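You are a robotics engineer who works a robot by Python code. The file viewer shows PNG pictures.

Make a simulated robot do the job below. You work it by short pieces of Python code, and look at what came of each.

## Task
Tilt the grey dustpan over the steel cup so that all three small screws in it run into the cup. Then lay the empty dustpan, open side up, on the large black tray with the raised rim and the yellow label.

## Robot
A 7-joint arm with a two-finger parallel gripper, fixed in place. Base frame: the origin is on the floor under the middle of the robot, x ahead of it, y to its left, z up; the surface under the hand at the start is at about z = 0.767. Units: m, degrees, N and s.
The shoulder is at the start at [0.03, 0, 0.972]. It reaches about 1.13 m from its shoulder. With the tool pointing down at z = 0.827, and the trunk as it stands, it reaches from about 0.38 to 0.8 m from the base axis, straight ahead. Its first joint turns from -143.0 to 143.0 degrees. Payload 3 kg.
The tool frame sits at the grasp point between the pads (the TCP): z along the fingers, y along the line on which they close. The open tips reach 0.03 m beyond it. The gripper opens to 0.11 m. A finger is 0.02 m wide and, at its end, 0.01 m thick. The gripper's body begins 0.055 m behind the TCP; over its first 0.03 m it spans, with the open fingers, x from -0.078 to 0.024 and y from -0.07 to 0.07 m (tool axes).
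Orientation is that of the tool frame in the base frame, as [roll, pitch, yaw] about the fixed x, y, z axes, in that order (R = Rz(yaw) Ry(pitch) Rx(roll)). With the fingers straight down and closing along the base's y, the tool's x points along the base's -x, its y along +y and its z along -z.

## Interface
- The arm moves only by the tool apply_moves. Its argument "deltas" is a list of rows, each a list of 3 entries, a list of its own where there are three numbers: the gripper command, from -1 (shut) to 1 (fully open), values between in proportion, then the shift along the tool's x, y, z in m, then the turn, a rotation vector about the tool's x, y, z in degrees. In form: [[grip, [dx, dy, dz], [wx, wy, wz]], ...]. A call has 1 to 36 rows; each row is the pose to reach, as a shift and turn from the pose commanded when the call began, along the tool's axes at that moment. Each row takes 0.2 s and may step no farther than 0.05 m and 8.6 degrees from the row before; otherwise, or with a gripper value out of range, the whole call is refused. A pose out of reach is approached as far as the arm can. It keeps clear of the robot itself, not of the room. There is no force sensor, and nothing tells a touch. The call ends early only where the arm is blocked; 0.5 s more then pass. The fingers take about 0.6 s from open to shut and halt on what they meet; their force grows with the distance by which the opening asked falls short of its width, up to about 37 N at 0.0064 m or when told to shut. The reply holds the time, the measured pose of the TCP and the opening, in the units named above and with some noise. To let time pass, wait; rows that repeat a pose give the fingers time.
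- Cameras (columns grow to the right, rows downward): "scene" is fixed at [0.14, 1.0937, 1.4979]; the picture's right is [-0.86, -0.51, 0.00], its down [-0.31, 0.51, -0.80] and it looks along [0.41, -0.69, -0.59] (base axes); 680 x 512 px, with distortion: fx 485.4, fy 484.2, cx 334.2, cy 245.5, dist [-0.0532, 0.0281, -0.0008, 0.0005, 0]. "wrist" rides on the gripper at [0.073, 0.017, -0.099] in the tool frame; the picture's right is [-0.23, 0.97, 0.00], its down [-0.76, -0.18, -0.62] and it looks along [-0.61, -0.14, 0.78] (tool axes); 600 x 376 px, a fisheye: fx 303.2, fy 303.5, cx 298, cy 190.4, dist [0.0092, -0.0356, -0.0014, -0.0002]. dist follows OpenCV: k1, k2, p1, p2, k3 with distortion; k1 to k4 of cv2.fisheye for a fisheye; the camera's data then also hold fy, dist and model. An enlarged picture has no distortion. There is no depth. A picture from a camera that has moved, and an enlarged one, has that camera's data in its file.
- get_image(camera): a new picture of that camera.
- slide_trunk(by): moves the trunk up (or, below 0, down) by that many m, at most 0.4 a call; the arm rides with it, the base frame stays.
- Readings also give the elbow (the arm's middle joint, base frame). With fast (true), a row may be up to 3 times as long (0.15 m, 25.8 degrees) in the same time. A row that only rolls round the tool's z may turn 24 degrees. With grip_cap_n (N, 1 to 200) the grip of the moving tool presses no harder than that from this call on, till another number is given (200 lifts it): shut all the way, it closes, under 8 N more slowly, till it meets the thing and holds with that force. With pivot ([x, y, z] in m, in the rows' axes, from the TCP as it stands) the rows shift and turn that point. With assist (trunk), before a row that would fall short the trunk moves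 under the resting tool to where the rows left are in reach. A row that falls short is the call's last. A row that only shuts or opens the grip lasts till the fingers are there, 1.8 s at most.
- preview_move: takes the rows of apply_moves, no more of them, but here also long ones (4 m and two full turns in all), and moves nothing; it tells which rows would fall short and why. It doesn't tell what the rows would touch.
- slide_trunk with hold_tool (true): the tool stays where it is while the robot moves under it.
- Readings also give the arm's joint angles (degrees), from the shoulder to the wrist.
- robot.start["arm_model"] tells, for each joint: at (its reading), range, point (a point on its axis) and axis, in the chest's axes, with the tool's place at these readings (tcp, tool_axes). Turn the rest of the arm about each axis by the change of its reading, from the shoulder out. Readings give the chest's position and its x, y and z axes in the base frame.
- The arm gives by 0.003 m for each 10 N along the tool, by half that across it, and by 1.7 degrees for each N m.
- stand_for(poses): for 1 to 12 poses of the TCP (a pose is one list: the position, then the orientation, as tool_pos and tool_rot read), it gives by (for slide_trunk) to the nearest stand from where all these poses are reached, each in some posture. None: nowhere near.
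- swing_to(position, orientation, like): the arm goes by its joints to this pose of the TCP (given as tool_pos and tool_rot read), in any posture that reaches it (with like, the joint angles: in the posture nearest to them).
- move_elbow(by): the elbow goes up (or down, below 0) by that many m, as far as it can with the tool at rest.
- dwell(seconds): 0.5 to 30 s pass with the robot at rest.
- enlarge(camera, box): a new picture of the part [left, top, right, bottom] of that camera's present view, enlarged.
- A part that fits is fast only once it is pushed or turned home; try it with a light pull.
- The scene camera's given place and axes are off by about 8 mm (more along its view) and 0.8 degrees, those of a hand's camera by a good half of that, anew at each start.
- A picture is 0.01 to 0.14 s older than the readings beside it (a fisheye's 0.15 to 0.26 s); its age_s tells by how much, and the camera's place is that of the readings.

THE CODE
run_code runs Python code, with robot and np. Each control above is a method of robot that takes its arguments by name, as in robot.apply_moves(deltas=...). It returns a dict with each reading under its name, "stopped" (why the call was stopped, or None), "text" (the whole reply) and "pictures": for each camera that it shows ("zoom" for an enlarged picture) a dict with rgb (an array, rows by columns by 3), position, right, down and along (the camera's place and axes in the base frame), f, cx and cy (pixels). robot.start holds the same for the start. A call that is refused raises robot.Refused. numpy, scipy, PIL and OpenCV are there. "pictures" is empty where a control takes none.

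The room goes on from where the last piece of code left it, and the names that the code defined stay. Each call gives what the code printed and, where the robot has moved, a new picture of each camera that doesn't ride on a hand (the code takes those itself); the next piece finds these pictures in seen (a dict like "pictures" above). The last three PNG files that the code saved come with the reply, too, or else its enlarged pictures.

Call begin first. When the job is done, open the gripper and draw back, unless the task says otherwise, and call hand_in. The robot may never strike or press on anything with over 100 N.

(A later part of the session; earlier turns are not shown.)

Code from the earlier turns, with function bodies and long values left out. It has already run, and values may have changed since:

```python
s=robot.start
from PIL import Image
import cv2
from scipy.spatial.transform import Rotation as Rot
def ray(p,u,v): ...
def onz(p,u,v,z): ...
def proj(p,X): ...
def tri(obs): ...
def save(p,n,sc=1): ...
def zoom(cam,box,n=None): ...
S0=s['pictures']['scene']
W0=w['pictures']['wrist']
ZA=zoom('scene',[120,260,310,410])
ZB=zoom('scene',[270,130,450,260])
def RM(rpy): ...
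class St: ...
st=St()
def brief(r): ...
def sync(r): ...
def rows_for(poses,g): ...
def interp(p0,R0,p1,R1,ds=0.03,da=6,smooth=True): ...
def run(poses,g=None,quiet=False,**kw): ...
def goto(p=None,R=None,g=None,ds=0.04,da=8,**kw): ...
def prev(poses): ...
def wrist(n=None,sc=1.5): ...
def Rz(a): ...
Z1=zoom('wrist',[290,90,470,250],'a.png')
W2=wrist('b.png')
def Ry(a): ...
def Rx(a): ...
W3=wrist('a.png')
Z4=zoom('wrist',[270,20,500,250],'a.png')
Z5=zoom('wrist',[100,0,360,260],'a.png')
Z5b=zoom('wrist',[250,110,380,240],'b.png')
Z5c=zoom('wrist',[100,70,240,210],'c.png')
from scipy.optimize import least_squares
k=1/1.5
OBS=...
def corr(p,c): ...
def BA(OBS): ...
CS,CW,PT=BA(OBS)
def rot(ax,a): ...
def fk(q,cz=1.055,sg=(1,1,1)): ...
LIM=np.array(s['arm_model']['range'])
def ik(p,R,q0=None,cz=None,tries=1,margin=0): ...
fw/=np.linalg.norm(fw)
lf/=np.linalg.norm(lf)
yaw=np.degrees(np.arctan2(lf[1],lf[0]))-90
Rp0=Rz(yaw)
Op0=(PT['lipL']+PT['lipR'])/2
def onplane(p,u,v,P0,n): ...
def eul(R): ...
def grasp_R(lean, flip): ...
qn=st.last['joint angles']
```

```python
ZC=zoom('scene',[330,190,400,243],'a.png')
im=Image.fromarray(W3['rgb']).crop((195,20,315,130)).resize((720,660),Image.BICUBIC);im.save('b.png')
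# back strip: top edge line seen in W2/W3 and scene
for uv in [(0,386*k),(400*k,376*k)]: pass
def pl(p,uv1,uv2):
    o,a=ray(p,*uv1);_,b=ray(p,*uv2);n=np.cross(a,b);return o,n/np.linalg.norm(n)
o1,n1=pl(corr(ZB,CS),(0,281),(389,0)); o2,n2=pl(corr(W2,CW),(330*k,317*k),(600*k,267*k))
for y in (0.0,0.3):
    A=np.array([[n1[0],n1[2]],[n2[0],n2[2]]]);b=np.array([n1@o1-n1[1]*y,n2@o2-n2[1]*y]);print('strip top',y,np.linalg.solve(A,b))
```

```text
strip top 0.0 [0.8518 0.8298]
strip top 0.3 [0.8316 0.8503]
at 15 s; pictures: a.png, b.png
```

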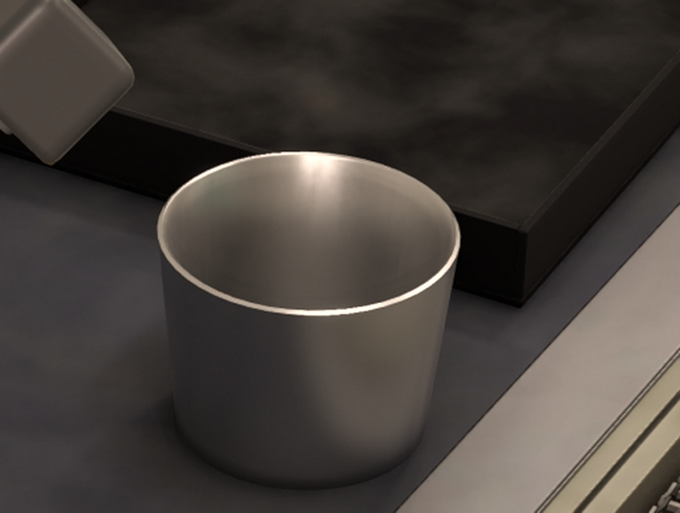

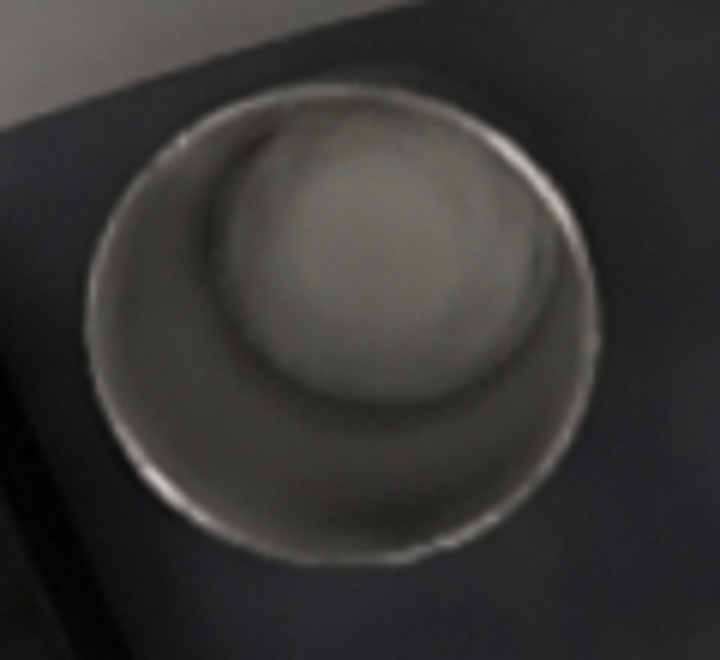

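```python
rimS=[(159,232),(459,238),(300,153),(320,313),(200,174),(410,178),(200,286),(420,288)]
rimW=[(195+(u+.5)/6-.5,20+(v+.5)/6-.5) for u,v in [(88,320),(597,335),(340,87),(345,564),(180,142),(520,165),(165,490),(490,520)]]
def f(x):
    r=[]
    for p,L in ((corr(ZC,CS),rimS),(corr(W3,CW),rimW)):
        for uv in L: r.append(np.linalg.norm(onz(p,*uv,x[2])[:2]-x[:2])-x[3])
    return np.array(r)*1000
so=least_squares(f,[0.614,0.16,0.823,0.04]);print(so.x,so.fun.round(1));CUP=so.x[:3];CR=so.x[3]
for uv in [(0,425),(100,349),(300,195)]: print('back edge',onz(corr(S0,CS),*uv,0.768))
print('back edge wrist',onz(corr(W2,CW),350*k,284*k,0.768),onz(corr(W2,CW),600*k,240*k,0.768))
TIP=np.array([-0.002,-0.118,0.002])   # pouring corner in pan frame
def panR(yaw,pitch,roll):
    # roll>0 lowers the right (near) wall; pitch>0 lowers the lip
    return Rz(yaw)*Ry(pitch)*Rx(roll)
PANPTS=np.array([[0,-.121,0],[0,.121,0],[-.214,-.121,0],[-.214,.121,0],[-.214,-.121,.049],[-.214,.121,.049],[-.34,0,.06],[-.16,.121,.049],[-.16,-.121,.049]])
def panR2(yaw,pitch,side):
    # wall crease dips by `pitch`, heading yaw; pan rolled about the crease by `side`
    return panR(yaw,pitch,side)
G=np.array([-0.145,-0.121,0.046])
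for flip in (0,1):
    Rg=grasp_R(27,flip)
    e,q,cz=ik(Op0+Rp0.apply(G),Rp0*Rg,list(qn[:6])+[-56+180*flip],cz=1.055);print('flip',flip,'grasp',round(e,1),q.round(0))
    for yaw_ in (-90,-110):
      qq=q
      for pitch,roll in [(0,0),(0,35),(20,35),(40,35),(55,40),(70,45)]:
        Rp=panR(yaw_,pitch,roll);O=CUP+[0,0,0.01]-Rp.apply(TIP)
        e,qq,cz=ik(O+Rp.apply(G),Rp*Rg,qq,cz=1.055)
        P=O+Rp.apply(PANPTS);pts=fk(qq)[2]
        print(yaw_,pitch,roll,'g',Rp.inv().apply([0,0,-1]).round(2),'err',round(e,1),qq.round(0),'panmaxx',P[:,0].max().round(3),'wrist',pts[-2].round(2),'minz',pts[4:,2].min().round(2))
```

```text
[0.6183 0.1551 0.8264 0.0396] [ 0.   0.2 -0.3 -0.3  0.3 -0.6  0.1 -0.5  0.6  0.4  0.5  0.1  0.2 -0.3
 -0.1 -0.3]
back edge [0.87   0.9803 0.768 ]
back edge [0.8671 0.7775 0.768 ]
back edge [0.8654 0.0765 0.768 ]
back edge wrist [ 0.8658 -0.1473  0.768 ] [0.8681 0.1097 0.768 ]
flip 0 grasp 13.9 [-23.  32. -12.   1.  21.  21. -61.]
-90 0 0 g [ 0.  0. -1.] err 7.4 [ -2.  20. -13.  18.  53.  17. -99.] panmaxx 0.857 wrist [0.62 0.21 1.05] minz 1.0
-90 0 35 g [-0.   -0.57 -0.82] err 0.0 [  -4.   14.  -35.   28.  154.   15. -172.] panmaxx 0.815 wrist [0.49 0.21 1.01] minz 0.97
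-90 20 35 g [ 0.34 -0.54 -0.77] err 0.0 [  -1.   14.  -34.   31.  161.   24. -172.] panmaxx 0.815 wrist [0.49 0.15 1.02] minz 0.99
-90 40 35 g [ 0.64 -0.44 -0.63] err 0.5 [   5.   15.  -32.   33.  163.   33. -172.] panmaxx 0.815 wrist [0.49 0.08 1.01] minz 0.99
-90 55 40 g [ 0.82 -0.37 -0.44] err 17.4 [  10.   16.  -28.   33.  160.   37. -172.] panmaxx 0.803 wrist [0.49 0.05 0.99] minz 0.99
-90 70 45 g [ 0.94 -0.24 -0.24] err 40.6 [  11.   17.  -23.   34.  158.   39. -172.] panmaxx 0.789 wrist [0.48 0.03 0.98] minz 0.98
-110 0 0 g [ 0.  0. -1.] err 0.0 [-11.  20.  -5.  18.  46.  12. -84.] panmaxx 0.915 wrist [0.63 0.21 1.05] minz 1.0
-110 0 35 g [ 0.   -0.57 -0.82] err 0.0 [-27.  17.  -2.  27.  10.  -8. -59.] panmaxx 0.876 wrist [0.52 0.25 1.01] minz 0.97
-110 20 35 g [ 0.34 -0.54 -0.77] err 2.4 [-22.  16.   3.  31. -15. -15. -41.] panmaxx 0.856 wrist [0.5  0.19 1.02] minz 0.99
-110 40 35 g [ 0.64 -0.44 -0.63] err 6.2 [-13.  16.   7.  33. -34. -23. -35.] panmaxx 0.829 wrist [0.48 0.13 1.01] minz 0.99
-110 55 40 g [ 0.82 -0.37 -0.44] err 1.8 [ -8.  18.  10.  35. -43. -30. -41.] panmaxx 0.791 wrist [0.45 0.11 0.98] minz 0.98
-110 70 45 g [ 0.94 -0.24 -0.24] err 0.0 [ -4.  21.  15.  35. -58. -36. -45.] panmaxx 0.749 wrist [0.43 0.09 0.94] minz 0.94
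flip 1 grasp 9.8 [-26.  32. -10.   1.  22.  21. 117.]
-90 0 0 g [ 0.  0. -1.] err 4.7 [-7. 20. -9. 18. 49. 16. 79.] panmaxx 0.857 wrist [0.62 0.21 1.05] minz 1.0
-90 0 35 g [-0.   -0.57 -0.82] err 0.0 [-19.  16.  -7.  29. 152.  11. -36.] panmaxx 0.815 wrist [0.49 0.21 1.01] minz 0.97
-90 20 35 g [ 0.34 -0.54 -0.77] err 10.6 [-12.  15.  -2.  31. 132.  16. -25.] panmaxx 0.815 wrist [0.5  0.15 1.03] minz 1.0
-90 40 35 g [ 0.64 -0.44 -0.63] err 3.5 [ -3.  17.   4.  31. 117.  22. -25.] panmaxx 0.815 wrist [0.5  0.08 1.01] minz 0.99
-90 55 40 g [ 0.82 -0.37 -0.44] err 0.5 [  1.  19.  10.  32. 109.  27. -31.] panmaxx 0.803 wrist [0.48 0.05 0.98] minz 0.97
-90 70 45 g [ 0.94 -0.24 -0.24] err 2.7 [  3.  21.  15.  32. 100.  30. -31.] panmaxx 0.789 wrist [0.46 0.03 0.94] minz 0.94
-110 0 0 g [ 0.  0. -1.] err 6.8 [ -7.  20.  -9.  17.  46.  14. 100.] panmaxx 0.915 wrist [0.64 0.21 1.06] minz 1.0
-110 0 35 g [ 0.   -0.57 -0.82] err 0.0 [-25.  17.  -5.  27.   8.  -7. 128.] panmaxx 0.876 wrist [0.52 0.25 1.01] minz 0.97
-110 20 35 g [ 0.34 -0.54 -0.77] err 2.9 [-22.  16.   4.  31. -15. -15. 137.] panmaxx 0.856 wrist [0.5  0.19 1.02] minz 0.99
-110 40 35 g [ 0.64 -0.44 -0.63] err 0.0 [-13.  16.   7.  33. -33. -24. 143.] panmaxx 0.829 wrist [0.47 0.13 1.01] minz 0.99
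-110 55 40 g [ 0.82 -0.37 -0.44] err 12.5 [ -8.  17.  12.  35. -45. -28. 139.] panmaxx 0.791 wrist [0.46 0.1  0.99] minz 0.98
-110 70 45 g [ 0.94 -0.24 -0.24] err 1.3 [ -5.  21.  18.  35. -62. -35. 132.] panmaxx 0.749 wrist [0.43 0.09 0.94] minz 0.94
at 15 s; pictures: none, as the robot has not moved
```

```python
WQ=np.array([1,3,2,4,1,3,1.])
def ik(p,R,q0,cz=1.055,it=80,marg=0.5):
    q=np.array(q0,float);Rm=R.as_matrix();lo=LIM[:,0]+marg;hi=LIM[:,1]-marg
    def err(q):
        a,B,_=fk(q,cz);return np.r_[(p-a)*1000,Rot.from_matrix(Rm@B.T).as_rotvec()*200]
    for i in range(it):
        e=err(q)
        if np.linalg.norm(e)<0.1:break
        J=np.array([(e-err(q+np.eye(7)[j]*1e-3/WQ[j]))/1e-3 for j in range(7)]).T
        free=np.ones(7,bool)
        for _ in range(3):
            Jf=J*free;d=Jf.T@np.linalg.solve(Jf@Jf.T+0.02*np.eye(6),e)
            bad=((q<=lo)&(d<0))|((q>=hi)&(d>0))
            if not bad.any():break
            free&=~bad
        d*=min(1,8/max(np.abs(d).max(),1e-9));q=np.clip(q+d/WQ,lo,hi)
    return np.linalg.norm(err(q)),q,cz
for lean in (20,22,25,28,32):
    for gx in (-0.135,-0.15):
        g=np.array([gx,-0.121,0.044]);p=Op0+Rp0.apply(g);R=Rp0*grasp_R(lean,0)
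        print(lean,gx,[(cz,round(ik(p,R,qn,cz)[0],1)) for cz in (1.055,1.0,0.95)],robot.stand_for(poses=[[float(x) for x in p]+eul(R)])['text'])
def test(lean,flip,side,yaw_,cz=1.055,seq=[(0,0),(0,15),(0,35),(20,35),(40,35),(55,40),(70,45),(80,45)],q0=[-10,18,-8,15,20,20,-60]):
    Rg=grasp_R(lean,flip);qq=np.array(q0,float);qq[6]+=180*flip;tip=TIP*[1,side,1]
    print('lean',lean,'flip',flip,'side',side,'yaw',yaw_,'cz',cz)
    for pitch,roll in seq:
        Rp=panR(yaw_,pitch,roll*side);O=CUP+[0,0,0.01]-Rp.apply(tip)
        e,qq,_=ik(O+Rp.apply(G),Rp*Rg,qq,cz)
        P=O+Rp.apply(PANPTS);pts=fk(qq,cz)[2]
        print('  ',pitch,roll,'err',round(e,1),qq.round(0),'panmaxx',P[:,0].max().round(3),'wrist',pts[-2].round(2),'minz',pts[4:,2].min().round(2))
test(25,1,1,-80);test(25,1,-1,-90);test(-20,1,1,-80);test(-20,1,-1,-90);test(-20,1,-1,-50)
```

```text
20 -0.135 [(1.055, np.float64(1.8)), (1.0, np.float64(0.1)), (0.95, np.float64(0.3))] by: -0.1
20 -0.15 [(1.055, np.float64(7.7)), (1.0, np.float64(5.2)), (0.95, np.float64(5.8))] by: None
22 -0.135 [(1.055, np.float64(0.1)), (1.0, np.float64(0.1)), (0.95, np.float64(0.1))] by: 0.0
22 -0.15 [(1.055, np.float64(5.4)), (1.0, np.float64(2.2)), (0.95, np.float64(2.6))] by: None
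25 -0.135 [(1.055, np.float64(0.1)), (1.0, np.float64(0.0)), (0.95, np.float64(0.0))] by: 0.0
25 -0.15 [(1.055, np.float64(1.0)), (1.0, np.float64(0.1)), (0.95, np.float64(0.0))] by: -0.1
28 -0.135 [(1.055, np.float64(0.0)), (1.0, np.float64(0.0)), (0.95, np.float64(0.1))] by: 0.0
28 -0.15 [(1.055, np.float64(0.1)), (1.0, np.float64(0.0)), (0.95, np.float64(0.0))] by: 0.0
32 -0.135 [(1.055, np.float64(0.1)), (1.0, np.float64(0.0)), (0.95, np.float64(0.1))] by: 0.0
32 -0.15 [(1.055, np.float64(0.0)), (1.0, np.float64(0.0)), (0.95, np.float64(0.1))] by: 0.0
lean 25 flip 1 side 1 yaw -80 cz 1.055
   0 0 err 0.0 [-15.  19.  -3.  19.  39.  16.  72.] panmaxx 0.854 wrist [0.6  0.21 1.06] minz 1.0
   0 15 err 0.0 [-22.  17.   4.  25.  53.   8.  43.] panmaxx 0.847 wrist [0.55 0.2  1.05] minz 1.0
   0 35 err 0.0 [-38.  14.  36.  28.  13.  -5.  30.] panmaxx 0.813 wrist [0.48 0.19 1.02] minz 0.97
   20 35 err 0.0 [-25.  14.  34.  29. -89.  -5. 135.] panmaxx 0.821 wrist [0.49 0.13 1.03] minz 0.99
   40 35 err 0.0 [ -13.   16.   28.   29. -108.  -14.  163.] panmaxx 0.828 wrist [0.5  0.07 1.01] minz 0.99
   55 40 err 0.0 [  -9.   18.   31.   29. -112.  -19.  163.] panmaxx 0.822 wrist [0.49 0.03 0.98] minz 0.98
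   70 45 err 0.0 [  -8.   21.   33.   28. -113.  -24.  166.] panmaxx 0.814 wrist [0.48 0.01 0.95] minz 0.95
   80 45 err 0.0 [  -6.   22.   31.   27. -110.  -29.  172.] panmaxx 0.815 wrist [ 0.49 -0.01  0.92] minz 0.92
lean 25 flip 1 side -1 yaw -90 cz 1.055
   0 0 err 0.0 [-31.  12.  14.  33.  44.   1.  58.] panmaxx 0.621 wrist [0.38 0.22 1.06] minz 1.0
   0 15 err 0.0 [-24.  12.   1.  29.  42.  14.  81.] panmaxx 0.633 wrist [0.44 0.22 1.11] minz 1.06
   0 35 err 0.0 [-17.  15.  -0.  21.  35.  27. 101.] panmaxx 0.648 wrist [0.55 0.22 1.15] minz 1.11
   20 35 err 0.0 [-9. 14.  5. 23. 36. 29. 81.] panmaxx 0.648 wrist [0.55 0.1  1.16] minz 1.12
   40 35 err 0.0 [-0. 15. 10. 22. 34. 33. 63.] panmaxx 0.648 wrist [ 0.55 -0.    1.12] minz 1.1
   55 40 err 13.3 [ 7. 19. 10. 20. 35. 38. 54.] panmaxx 0.651 wrist [ 0.56 -0.08  1.07] minz 1.07
   70 45 err 75.7 [15. 21. 10. 21. 34. 38. 44.] panmaxx 0.654 wrist [ 0.53 -0.14  1.01] minz 1.01
   80 45 err 98.2 [18. 22. 10. 20. 34. 38. 36.] panmaxx 0.654 wrist [ 0.52 -0.17  0.99] minz 0.99
lean -20 flip 1 side 1 yaw -80 cz 1.055
   0 0 err 0.1 [-17.  22. -15.  13.  -5.  24. 125.] panmaxx 0.854 wrist [0.58 0.36 1.06] minz 1.01
   0 15 err 0.0 [-16.  18. -21.  18.  -2.  16. 136.] panmaxx 0.847 wrist [0.52 0.35 1.06] minz 1.0
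   0 35 err 0.0 [-16.  16. -33.  22.  -2.   9. 162.] panmaxx 0.813 wrist [0.45 0.34 1.02] minz 0.97
   20 35 err 0.0 [-25.  13. -15.  28.   3.  -0. 140.] panmaxx 0.821 wrist [0.46 0.26 1.08] minz 1.03
   40 35 err 0.0 [-22.  11.   5.  31. -18.  -4. 131.] panmaxx 0.828 wrist [0.48 0.17 1.11] minz 1.06
   55 40 err 0.0 [-15.  11.  16.  32. -32.  -6. 129.] panmaxx 0.822 wrist [0.48 0.11 1.11] minz 1.07
   70 45 err 0.1 [ -7.  11.  28.  33. -51.  -6. 131.] panmaxx 0.814 wrist [0.47 0.05 1.09] minz 1.05
   80 45 err 0.0 [ -4.  12.  33.  32. -97.  -5. 171.] panmaxx 0.815 wrist [0.48 0.01 1.07] minz 1.04
lean -20 flip 1 side -1 yaw -90 cz 1.055
   0 0 err 0.0 [-34.  14. -19.  25.  21.  17. 132.] panmaxx 0.621 wrist [0.38 0.36 1.06] minz 1.01
   0 15 err 0.0 [-28.  15. -14.  20.  16.  25. 125.] panmaxx 0.633 wrist [0.45 0.36 1.12] minz 1.06
   0 35 err 0.1 [-26.  20.  -6.  11.   9.  38. 119.] panmaxx 0.648 wrist [0.55 0.36 1.16] minz 1.11
   20 35 err 0.1 [-18.  14.  -4.  17.  15.  33.  98.] panmaxx 0.648 wrist [0.55 0.24 1.21] minz 1.16
   40 35 err 0.0 [-9. 12.  1. 20. 17. 31. 76.] panmaxx 0.648 wrist [0.55 0.11 1.22] minz 1.17
   55 40 err 0.1 [-1. 14.  5. 19. 16. 34. 60.] panmaxx 0.651 wrist [0.58 0.01 1.2 ] minz 1.15
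   70 45 err 0.3 [ 9. 18.  3. 16. 19. 38. 42.] panmaxx 0.654 wrist [ 0.61 -0.08  1.15] minz 1.11
   80 45 err 9.3 [17. 19.  0. 16. 24. 38. 31.] panmaxx 0.654 wrist [ 0.6  -0.13  1.1 ] minz 1.07
lean -20 flip 1 side -1 yaw -50 cz 1.055
   0 0 err 18.5 [-35.  10.   0.  36. -72.   7. 157.] panmaxx 0.622 wrist [0.32 0.18 1.06] minz 1.01
   0 15 err 0.1 [-39.   8.   9.  33. -54.  17. 126.] panmaxx 0.621 wrist [0.35 0.21 1.12] minz 1.06
   0 35 err 0.0 [-47.  11.  11.  24. -38.  29. 100.] panmaxx 0.621 wrist [0.43 0.27 1.16] minz 1.11
   20 35 err 0.0 [-38.  11.  15.  21. -35.  32.  73.] panmaxx 0.62 wrist [0.51 0.18 1.21] minz 1.16
   40 35 err 0.0 [-31.  14.  17.  15. -28.  37.  45.] panmaxx 0.619 wrist [0.6  0.08 1.22] minz 1.17
   55 40 err 34.7 [ 2. 18. -3. 13. -0. 38. 25.] panmaxx 0.618 wrist [0.65 0.02 1.19] minz 1.15
   70 45 err 84.5 [ 6. 20. -3. 11. -2. 38. 11.] panmaxx 0.629 wrist [ 0.68 -0.03  1.16] minz 1.12
   80 45 err 108.2 [ 9. 22. -3. 10. -1. 38.  4.] panmaxx 0.647 wrist [ 0.69 -0.06  1.13] minz 1.09
at 15 s; pictures: scene
```

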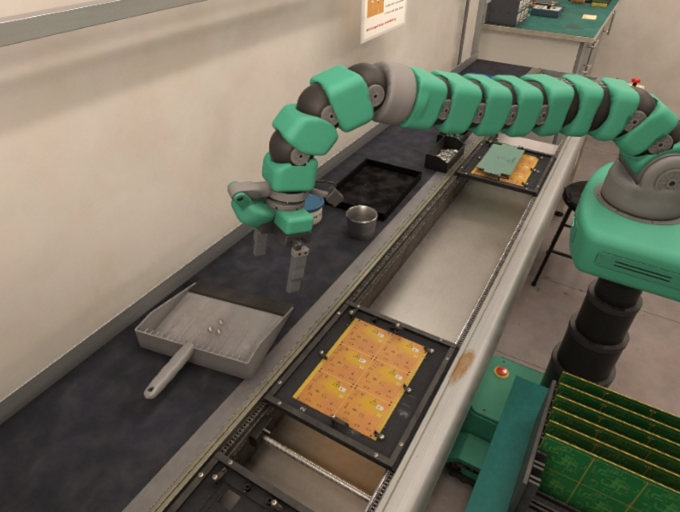

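```python
r=robot.slide_trunk(by=-0.055,hold_tool=True);brief(r);st.last=r
G=np.array([-0.150,-0.1205,0.041]);Rg=grasp_R(28,0)
pg=Op0+Rp0.apply(G);Rgw=Rp0*Rg;print(pg,eul(Rgw))
prev([(pg+[0,0,0.10],Rgw),(pg+[0,0,0.05],Rgw),(pg,Rgw)])
print(ik(pg,Rgw,r['joint angles'],1.0))
for uv in [(680,285),(480,480),(560,395)]: print('strip edge',onz(corr(ZA,CS),*uv,0.768))
```

```text
t 16.3 pos [0.5579, 0.5808, 0.9911] rot [179.8, 12.1, -115.1] w 0.1099 q [-27.4, 27.9, -12.6, -5.0, 5.4, 34.6, -10.4] elbow [0.4011, 0.344, 1.1873] chest z 1.0019 stopped None
[0.5796 0.618  0.809 ] [180.0, 28.000000000000014, -78.04987997024817]
every row is in reach
(np.float64(0.08311635409771141), array([-28.1497,  34.8282,  -8.5262,  -5.9458,  19.2989,  28.2045,
       -57.0437]), 1.0)
strip edge [0.5106 0.5455 0.768 ]
strip edge [0.5271 0.7126 0.768 ]
strip edge [0.5238 0.6467 0.768 ]
at 16 s; pictures: scene
```

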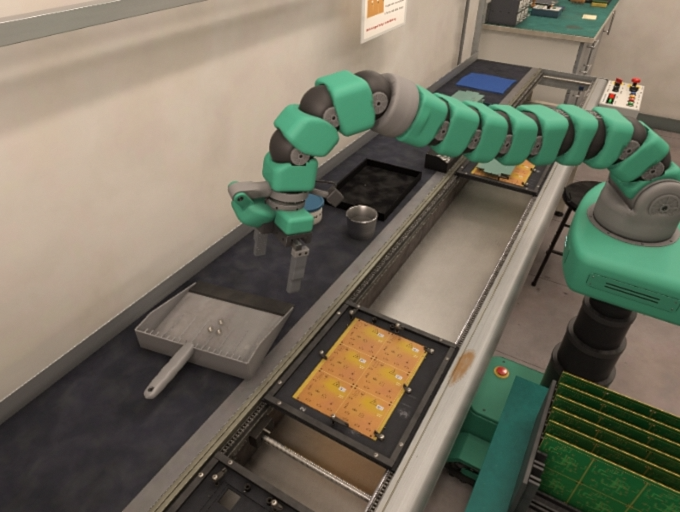

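```python
def gw(w): return -1+2*w/0.11
goto(pg+[0,0,0.065],Rgw,g=gw(0.03),ds=0.025,da=6)
robot.dwell(seconds=0.5)
def tool_now():
    r=st.last; return np.array(r['tool_pos']),RM(r['tool_rot'])
def draw(p,c,lines,n,sc=1,col=(255,0,0)):
    im=cv2.resize(p['rgb'],None,fx=sc,fy=sc,interpolation=cv2.INTER_CUBIC).copy();q=corr(p,c)
    for L in lines:
        L=np.array(L,float)
        P=np.concatenate([np.linspace(L[i],L[i+1],8) for i in range(len(L)-1)]) if len(L)>1 else L
        ok=(P-q['position'])@q['along']>0.01
        for u,v in (proj(q,P)[ok]+.5)*sc-.5:
            if abs(u)<5000 and abs(v)<5000: cv2.circle(im,(int(round(u)),int(round(v))),1,col,-1)
    Image.fromarray(im).save(n)
PANL=[[[-.012,-.121,.004],[-.163,-.121,.048],[-.214,-.121,.048],[-.214,.121,.048],[-.163,.121,.048],[-.012,.121,.004]],[[0,-.121,0],[0,.121,0]],[[0,-.121,0],[-.214,-.121,0],[-.214,-.121,.048]]]
def panlines(O,R): return [O+R.apply(L) for L in PANL]
def fingerlines(w):
    p,R=tool_now()
    return [p+R.apply([[-.01,sg*w/2,-0.02],[-.01,sg*w/2,0.03],[.01,sg*w/2,0.03],[.01,sg*w/2,-0.02]]) for sg in(1,-1)]
W6=wrist();draw(W6,CW,panlines(Op0,Rp0)+fingerlines(0.03),'a.png',1.6)
Z6=zoom('scene',[200,250,340,390]);draw(Z6,CS,panlines(Op0,Rp0)+fingerlines(0.03),'b.png')
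```

```text
t 19.1 pos [0.5788, 0.6198, 0.8749] rot [179.8, 27.9, -78.2] w 0.0305 q [-29.3, 32.2, -7.6, -5.0, 21.8, 29.4, -55.3] elbow [0.4443, 0.3313, 1.0787] chest z 0.9961 stopped None
at 20 s; pictures: scene, a.png, b.png
```

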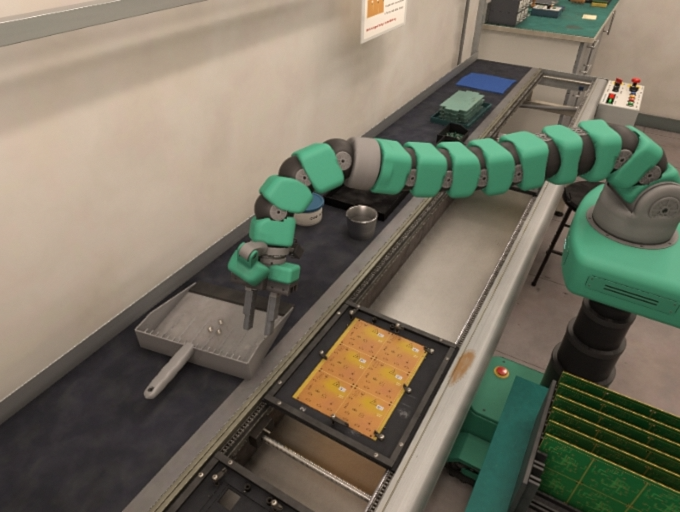

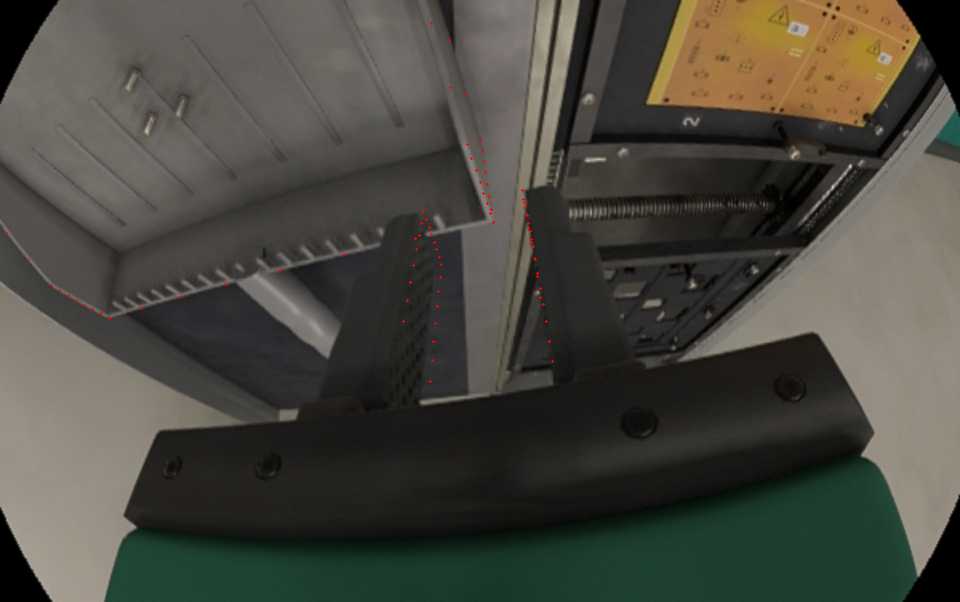

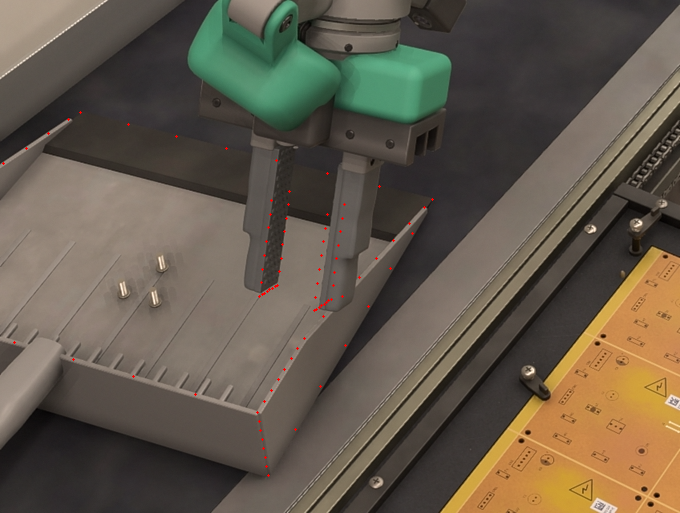

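```python
goto(pg,Rgw,g=gw(0.026),ds=0.008,da=6)
robot.dwell(seconds=0.5)
W7=wrist();draw(W7,CW,panlines(Op0,Rp0)+fingerlines(0.026),'a.png',1.6)
Z7=zoom('scene',[200,270,320,390]);draw(Z7,CS,panlines(Op0,Rp0)+fingerlines(0.026),'b.png')
p,R=tool_now();print(Rp0.inv().apply(p-Op0))
```

```text
t 22.4 pos [0.579, 0.6187, 0.8098] rot [179.8, 27.9, -78.2] w 0.0265 q [-30.1, 32.3, -7.1, -2.4, 22.3, 26.1, -59.6] elbow [0.445, 0.3316, 1.0496] chest z 0.9921 stopped None
[-0.1508 -0.1209  0.0418]
at 23 s; pictures: scene, a.png, b.png
```

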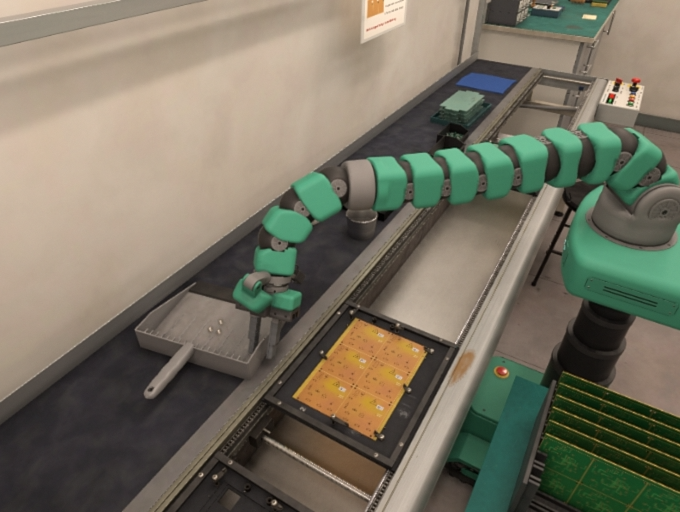

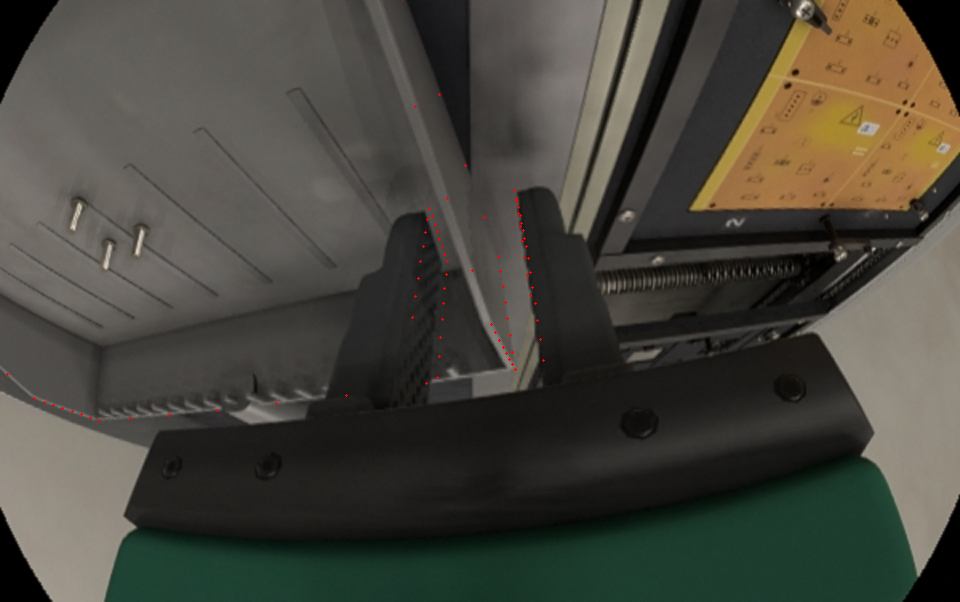

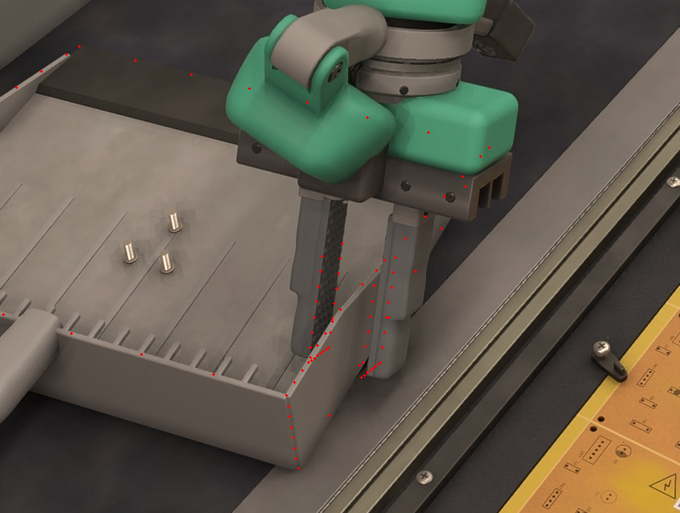

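```python
pg2=pg+Rp0.apply([0,0.0010,-0.0008])
goto(pg2,Rgw,ds=0.008)
rows=[[gw(w_),[0,0,0],[0,0,0]] for w_ in (0.021,0.016,0.012,0.008,0.0045,0.0045)]+[[-1,[0,0,0],[0,0,0]]]*3
r=robot.apply_moves(deltas=rows);st.g=-1;st.last=r;brief(r)
r=robot.dwell(seconds=0.5);st.last=r;brief(r)
W8=wrist();draw(W8,CW,panlines(Op0,Rp0),'a.png',1.6)
Z8=zoom('scene',[120,260,310,410]);draw(Z8,CS,panlines(Op0,Rp0),'b.png')
p,R=tool_now();G=Rp0.inv().apply(p-Op0);Rg=Rp0.inv()*R;print(G,eul(Rg))
```

```text
t 23.3 pos [0.5784, 0.6189, 0.8094] rot [179.8, 27.9, -78.2] w 0.0265 q [-30.2, 32.4, -7.0, -2.6, 22.3, 26.2, -59.6] elbow [0.4402, 0.3318, 1.0481] chest z 0.9921 stopped None
t 26.5 pos [0.5782, 0.6192, 0.809] rot [179.9, 28.1, -78.3] w 0.0027 q [-30.0, 32.4, -7.1, -2.6, 22.3, 26.1, -59.6] elbow [0.4402, 0.3318, 1.0481] chest z 0.9921 stopped None
t 27.0 pos [0.579, 0.6192, 0.8092] rot [179.9, 28.1, -78.3] w 0.0027 q [-30.1, 32.4, -7.1, -2.6, 22.3, 26.1, -59.5] elbow [0.4402, 0.3318, 1.0481] chest z 0.9921 stopped None
[-0.1513 -0.1208  0.0412] [179.9, 28.10000000000001, -0.2501200297518254]
at 27 s; pictures: scene, a.png, b.png
```

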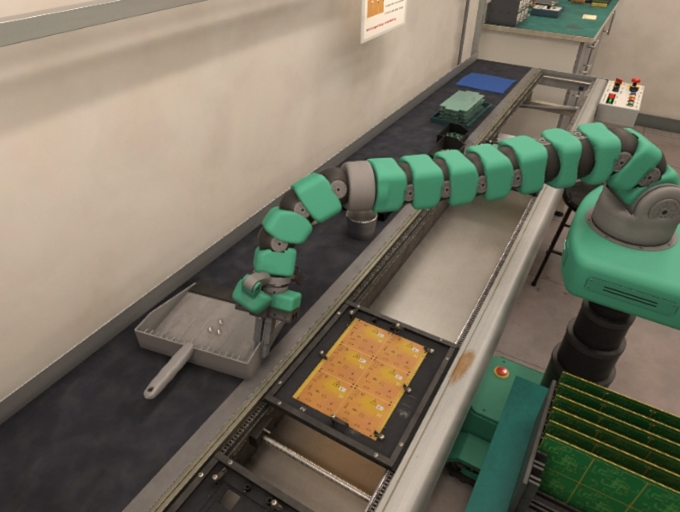

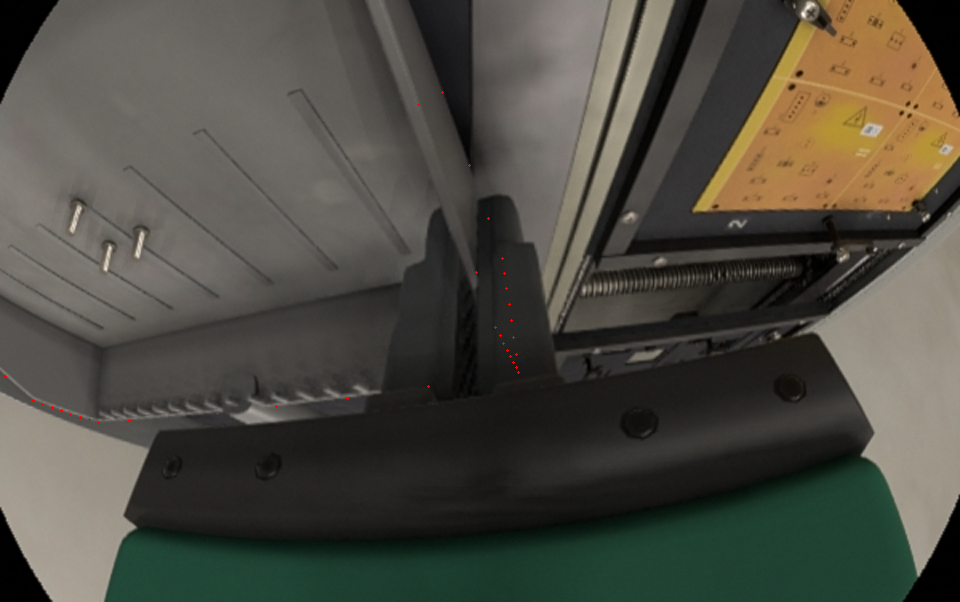

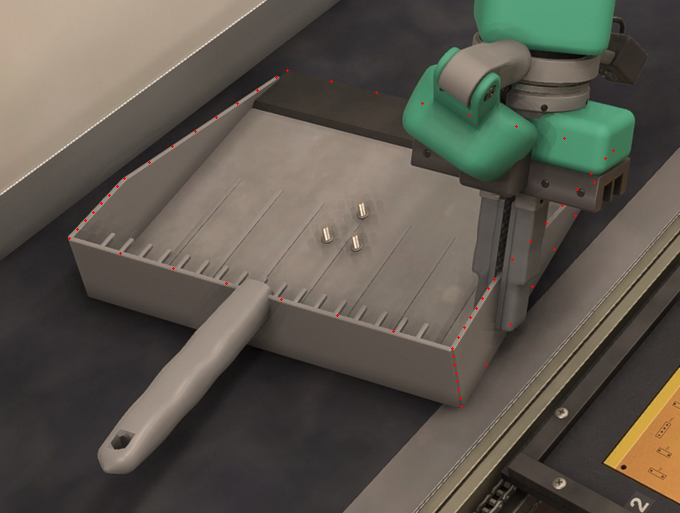

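```python
def pan_now():
    p,R=tool_now();Rp=R*Rg.inv();return p-Rp.apply(G),Rp
def look(box=None,sc=1.6):
    r=robot.dwell(seconds=0.5);st.last=r
    O,Rp=pan_now();W=wrist();draw(W,CW,panlines(O,Rp),'a.png',sc)
    if box is None:
        uv=proj(corr(S0,CS),O+Rp.apply(PANPTS));lo=uv.min(0)-15;hi=uv.max(0)+15
        box=[int(max(0,lo[0])),int(max(0,lo[1])),int(min(680,hi[0])),int(min(512,hi[1]))]
    Z=zoom('scene',box);draw(Z,CS,panlines(O,Rp),'b.png');print('pan',O,Rp.as_euler('ZYX',degrees=True))
    return W,Z
goto(st.p+[-0.003,0,0.025],ds=0.004)
W9,Z9=look([120,250,310,400])
```

```text
t 29.2 pos [0.576, 0.619, 0.8338] rot [-179.8, 28.0, -78.2] w 0.0025 q [-28.9, 31.0, -8.0, -1.4, 22.8, 25.8, -59.0] elbow [0.4391, 0.3281, 1.0768] chest z 0.9921 stopped None
pan [0.725  0.4952 0.7935] [-78.3441  -0.2006   0.1759]
at 30 s; pictures: scene, a.png, b.png
```

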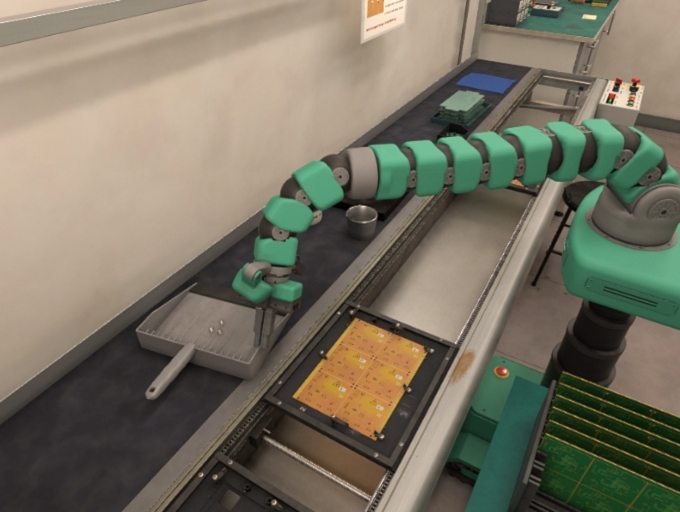

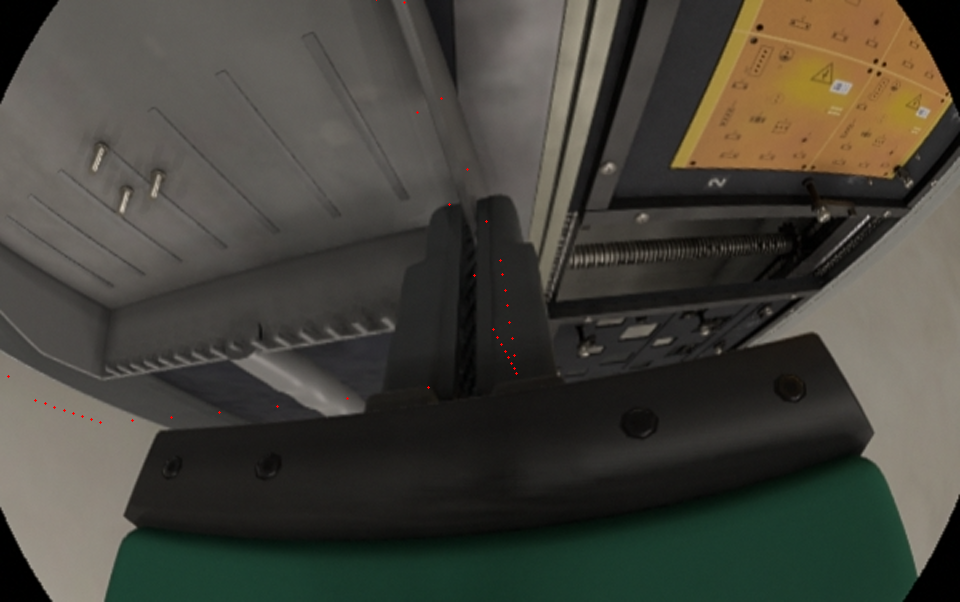

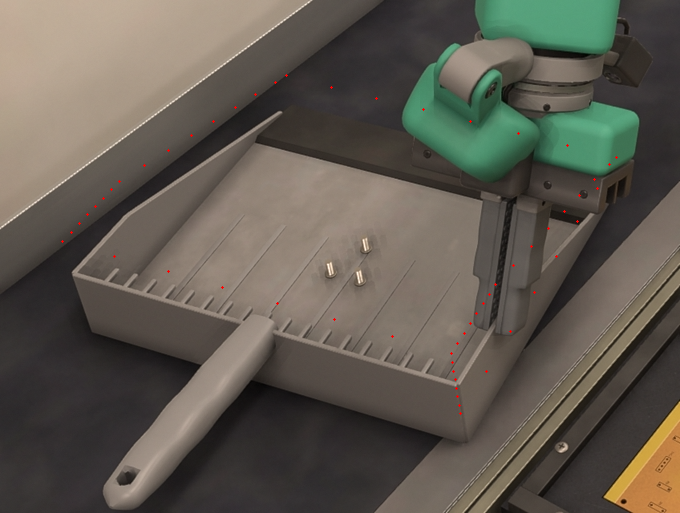

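```python
Zt=zoom('wrist',[230,80,370,260],'c.png')
def grip(g,n=3,**kw):
    r=robot.apply_moves(deltas=[[float(g),[0,0,0],[0,0,0]]]*n,**kw);st.g=g;st.last=r;brief(r);return r
grip(gw(0.026))
goto(st.p+[0,0,0.04],ds=0.015)
grip(-1);r=robot.dwell(seconds=1);brief(r)
Zt2=zoom('wrist',[230,80,370,260],'a.png')
zoom('scene',[225,270,305,350],'b.png')
```

```text
t 30.6 pos [0.5759, 0.6178, 0.8349] rot [-179.9, 27.9, -78.0] w 0.0265 q [-29.0, 31.1, -7.9, -1.7, 22.8, 26.1, -59.1] elbow [0.4452, 0.3299, 1.0744] chest z 0.9921 stopped None
t 32.1 pos [0.5759, 0.6192, 0.8736] rot [180.0, 27.9, -78.1] w 0.0265 q [-29.5, 30.4, -7.5, -2.2, 23.2, 27.5, -57.5] elbow [0.4415, 0.3257, 1.0991] chest z 0.9921 stopped None
t 33.0 pos [0.5772, 0.6187, 0.873] rot [180.0, 27.9, -78.1] w 0.0 q [-29.8, 30.5, -7.3, -2.4, 23.1, 27.7, -57.4] elbow [0.4421, 0.3274, 1.0958] chest z 0.9921 stopped None
t 34.0 pos [0.5772, 0.6187, 0.8731] rot [180.0, 27.9, -78.1] w 0.0 q [-29.8, 30.5, -7.3, -2.4, 23.1, 27.7, -57.4] elbow [0.4421, 0.3274, 1.0958] chest z 0.9921 stopped None
at 34 s; pictures: scene, c.png, a.png, b.png
```

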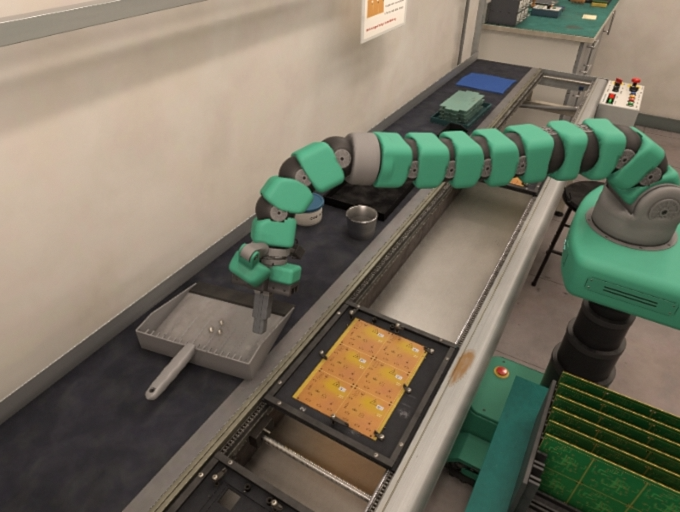

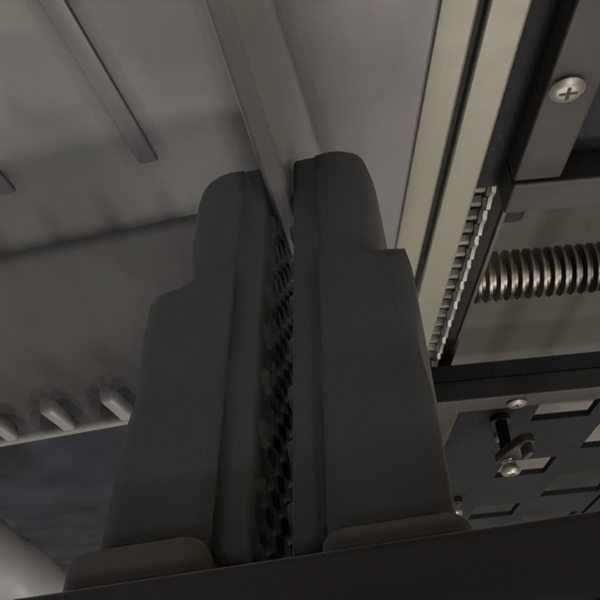

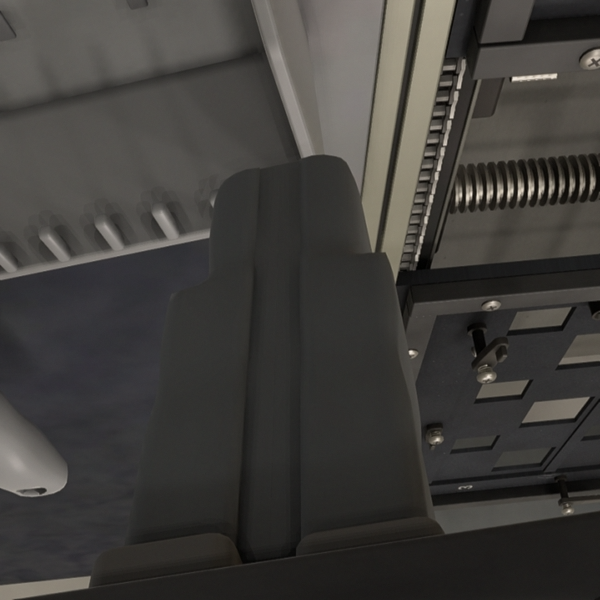

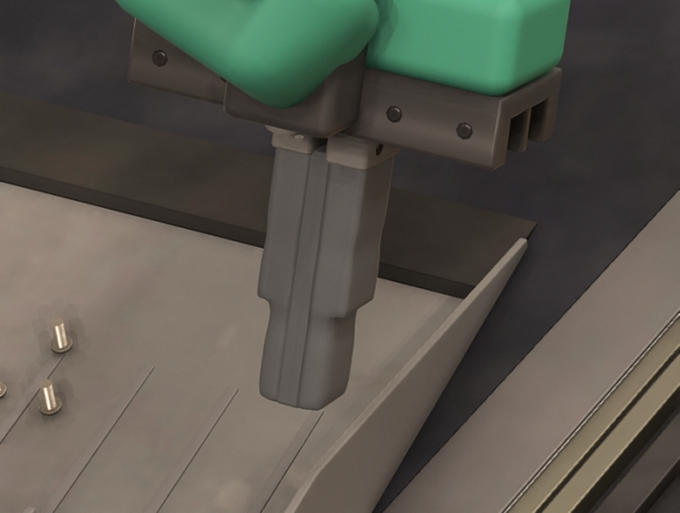

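```python
Op0=Op0+[-0.003,0,0]
grip(gw(0.026))
pg=Op0+Rp0.apply([-0.150,-0.1197,0.0405])
goto(pg,Rgw,ds=0.01)
r=robot.dwell(seconds=0.5);st.last=r
W=wrist();draw(W,CW,panlines(Op0,Rp0),'c.png',1.6)
grip(-1,1);r=robot.dwell(seconds=1);st.last=r;brief(r)
p,R=tool_now();G=Rp0.inv().apply(p-Op0);Rg=Rp0.inv()*R;print(G,eul(Rg))
goto(st.p+[0,0,0.006],ds=0.003)
W9,Z9=look([120,250,310,400]);brief(st.last)
```

```text
t 35.0 pos [0.5768, 0.6191, 0.873] rot [179.9, 27.9, -78.1] w 0.0262 q [-29.9, 30.5, -7.2, -2.5, 23.1, 27.8, -57.3] elbow [0.4433, 0.3301, 1.0952] chest z 0.9921 stopped None
t 37.3 pos [0.5758, 0.6198, 0.8098] rot [179.9, 27.9, -78.1] w 0.0262 q [-29.3, 32.4, -7.8, -2.2, 21.9, 25.7, -59.6] elbow [0.446, 0.3318, 1.0522] chest z 0.9979 stopped None
t 38.3 pos [0.5758, 0.6186, 0.8098] rot [180.0, 27.9, -78.1] w 0.0025 q [-29.0, 32.2, -8.0, -2.0, 22.0, 25.6, -59.7] elbow [0.4461, 0.331, 1.0562] chest z 0.9979 stopped None
t 39.3 pos [0.5757, 0.6185, 0.8098] rot [179.9, 28.0, -78.0] w 0.0026 q [-28.9, 32.2, -8.0, -2.0, 22.1, 25.5, -59.8] elbow [0.4405, 0.3303, 1.0569] chest z 0.9979 stopped None
[-0.1507 -0.1213  0.0418] [179.9, 27.99999999999999, 0.04987997024815592]
t 40.5 pos [0.5749, 0.6195, 0.8154] rot [179.2, 28.0, -78.4] w 0.0026 q [-29.6, 32.5, -7.5, -2.6, 22.2, 26.3, -59.1] elbow [0.442, 0.3308, 1.055] chest z 0.9979 stopped None
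pan [0.7242 0.4969 0.7724] [-78.1213   0.0012  -0.6181]
t 41.0 pos [0.5749, 0.6195, 0.8155] rot [179.2, 28.0, -78.4] w 0.0026 q [-29.6, 32.5, -7.5, -2.6, 22.2, 26.3, -59.2] elbow [0.442, 0.3308, 1.055] chest z 0.9979 stopped None
at 41 s; pictures: scene, c.png, a.png, b.png
```

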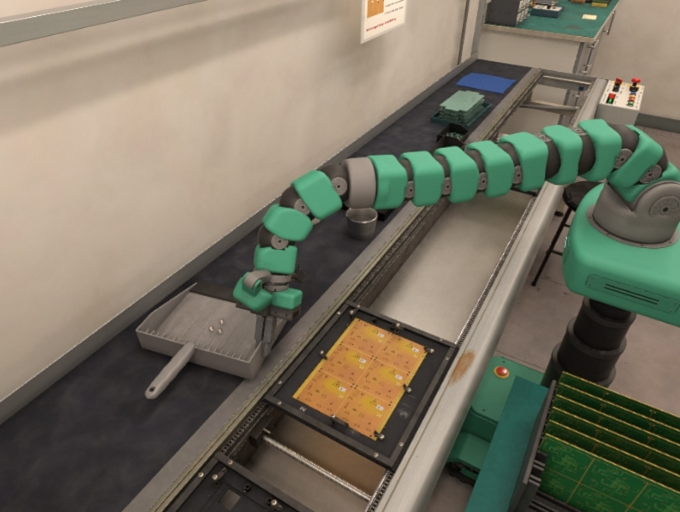

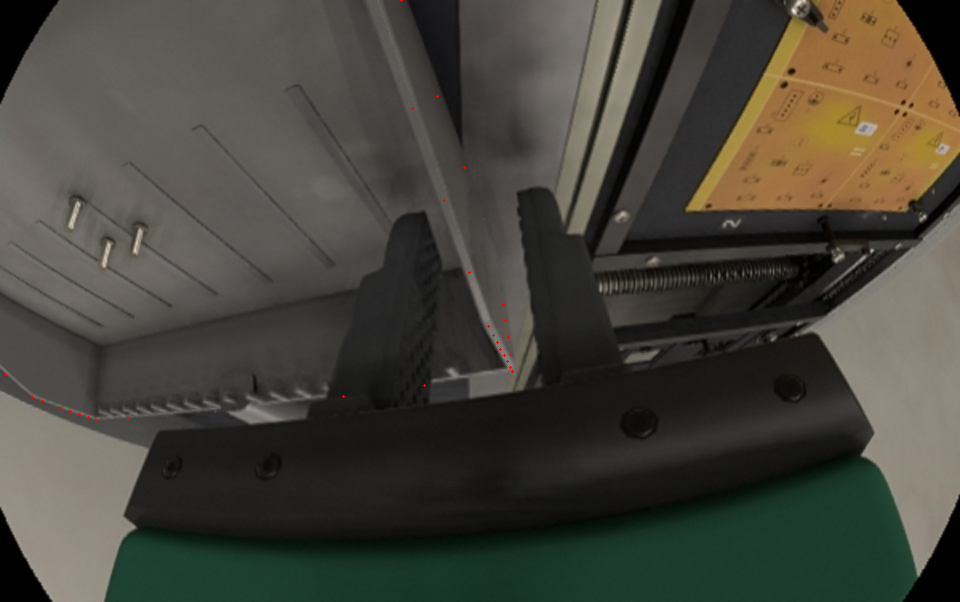

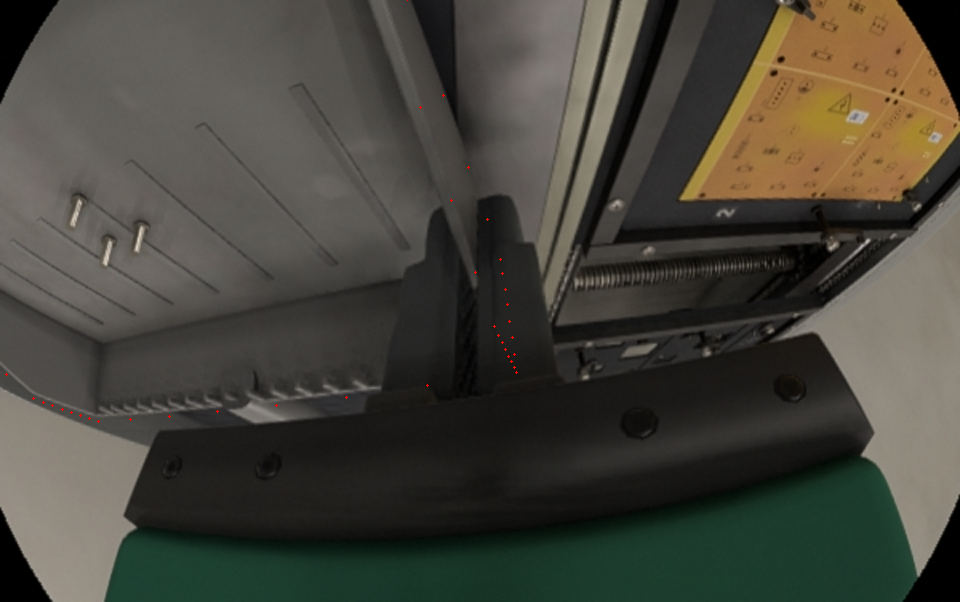

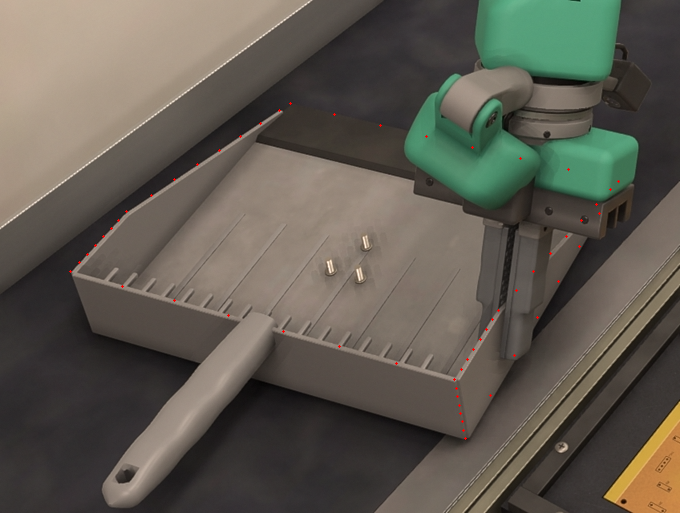

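```python
def gray(p): return cv2.cvtColor(p['rgb'],cv2.COLOR_RGB2GRAY)
FEAT=np.array([[297,85],[200,124],[131,163],[407,248],[334,264],[255,378],[100,412],[104,343]],np.float32)/1.6
def track(A,B,F=FEAT):
    a,b=gray(A).astype(np.float32),gray(B).astype(np.float32);out=[]
    hp=lambda x:cv2.GaussianBlur(x,(0,0),0.8)-cv2.GaussianBlur(x,(0,0),4)
    a,b=hp(a),hp(b)
    for u,v in F.astype(int):
        t=a[v-12:v+13,u-12:u+13];y0=max(0,v-45);x0=max(0,u-45)
        m=cv2.matchTemplate(b[y0:v+46,x0:u+46],t,cv2.TM_CCOEFF_NORMED);_,c,_,l=cv2.minMaxLoc(m)
        out.append((int(l[0]+x0+12-u),int(l[1]+y0+12-v),round(c,1)))
    return out
for i in range(3):
    r=goto(st.p+[0,0,0.004],ds=0.003);W=wrist();print(track(W9,W))
r=robot.dwell(seconds=2);W=wrist();print(track(W9,W))
W10,Z10=look([120,250,310,400]);brief(st.last)
```

```text
t 42.2 pos [0.5761, 0.6195, 0.8204] rot [179.9, 27.8, -78.0] w 0.0026 q [-28.8, 31.9, -8.1, -1.9, 22.2, 25.8, -59.4] elbow [0.4433, 0.3299, 1.0678] chest z 0.9979 stopped None
[(0, 0, 1.0), (0, 0, 1.0), (0, 0, 1.0), (0, 0, 1.0), (0, 0, 1.0), (0, 0, 1.0), (9, 0, 0.7), (0, 0, 1.0)]
t 42.9 pos [0.5754, 0.6193, 0.8224] rot [179.9, 27.8, -78.0] w 0.0026 q [-28.8, 31.8, -8.1, -1.9, 22.2, 25.9, -59.3] elbow [0.4422, 0.3284, 1.0663] chest z 0.9979 stopped None
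[(0, 0, 1.0), (0, 0, 1.0), (0, 0, 1.0), (0, 0, 1.0), (0, 0, 1.0), (0, 0, 1.0), (16, -1, 0.8), (0, 0, 1.0)]
t 43.9 pos [0.5764, 0.6208, 0.8265] rot [179.9, 27.8, -78.0] w 0.0026 q [-29.0, 31.8, -8.0, -2.0, 22.3, 26.0, -59.0] elbow [0.4432, 0.3335, 1.0687] chest z 0.9979 stopped None
[(0, 0, 1.0), (0, 0, 1.0), (0, 0, 1.0), (0, 0, 1.0), (0, 0, 1.0), (0, 0, 1.0), (25, -2, 0.7), (0, 0, 1.0)]
[(0, 0, 1.0), (0, 0, 1.0), (0, 0, 1.0), (0, 0, 1.0), (0, 0, 1.0), (0, 0, 1.0), (25, -2, 0.8), (0, 0, 1.0)]
pan [0.7263 0.4982 0.7851] [-78.0499  -0.2      0.0002]
t 46.4 pos [0.5764, 0.6207, 0.8264] rot [179.9, 27.8, -78.0] w 0.0026 q [-29.0, 31.8, -8.0, -2.0, 22.3, 26.0, -59.0] elbow [0.4432, 0.3335, 1.0687] chest z 0.9979 stopped None
at 46 s; pictures: scene, a.png, b.png
```

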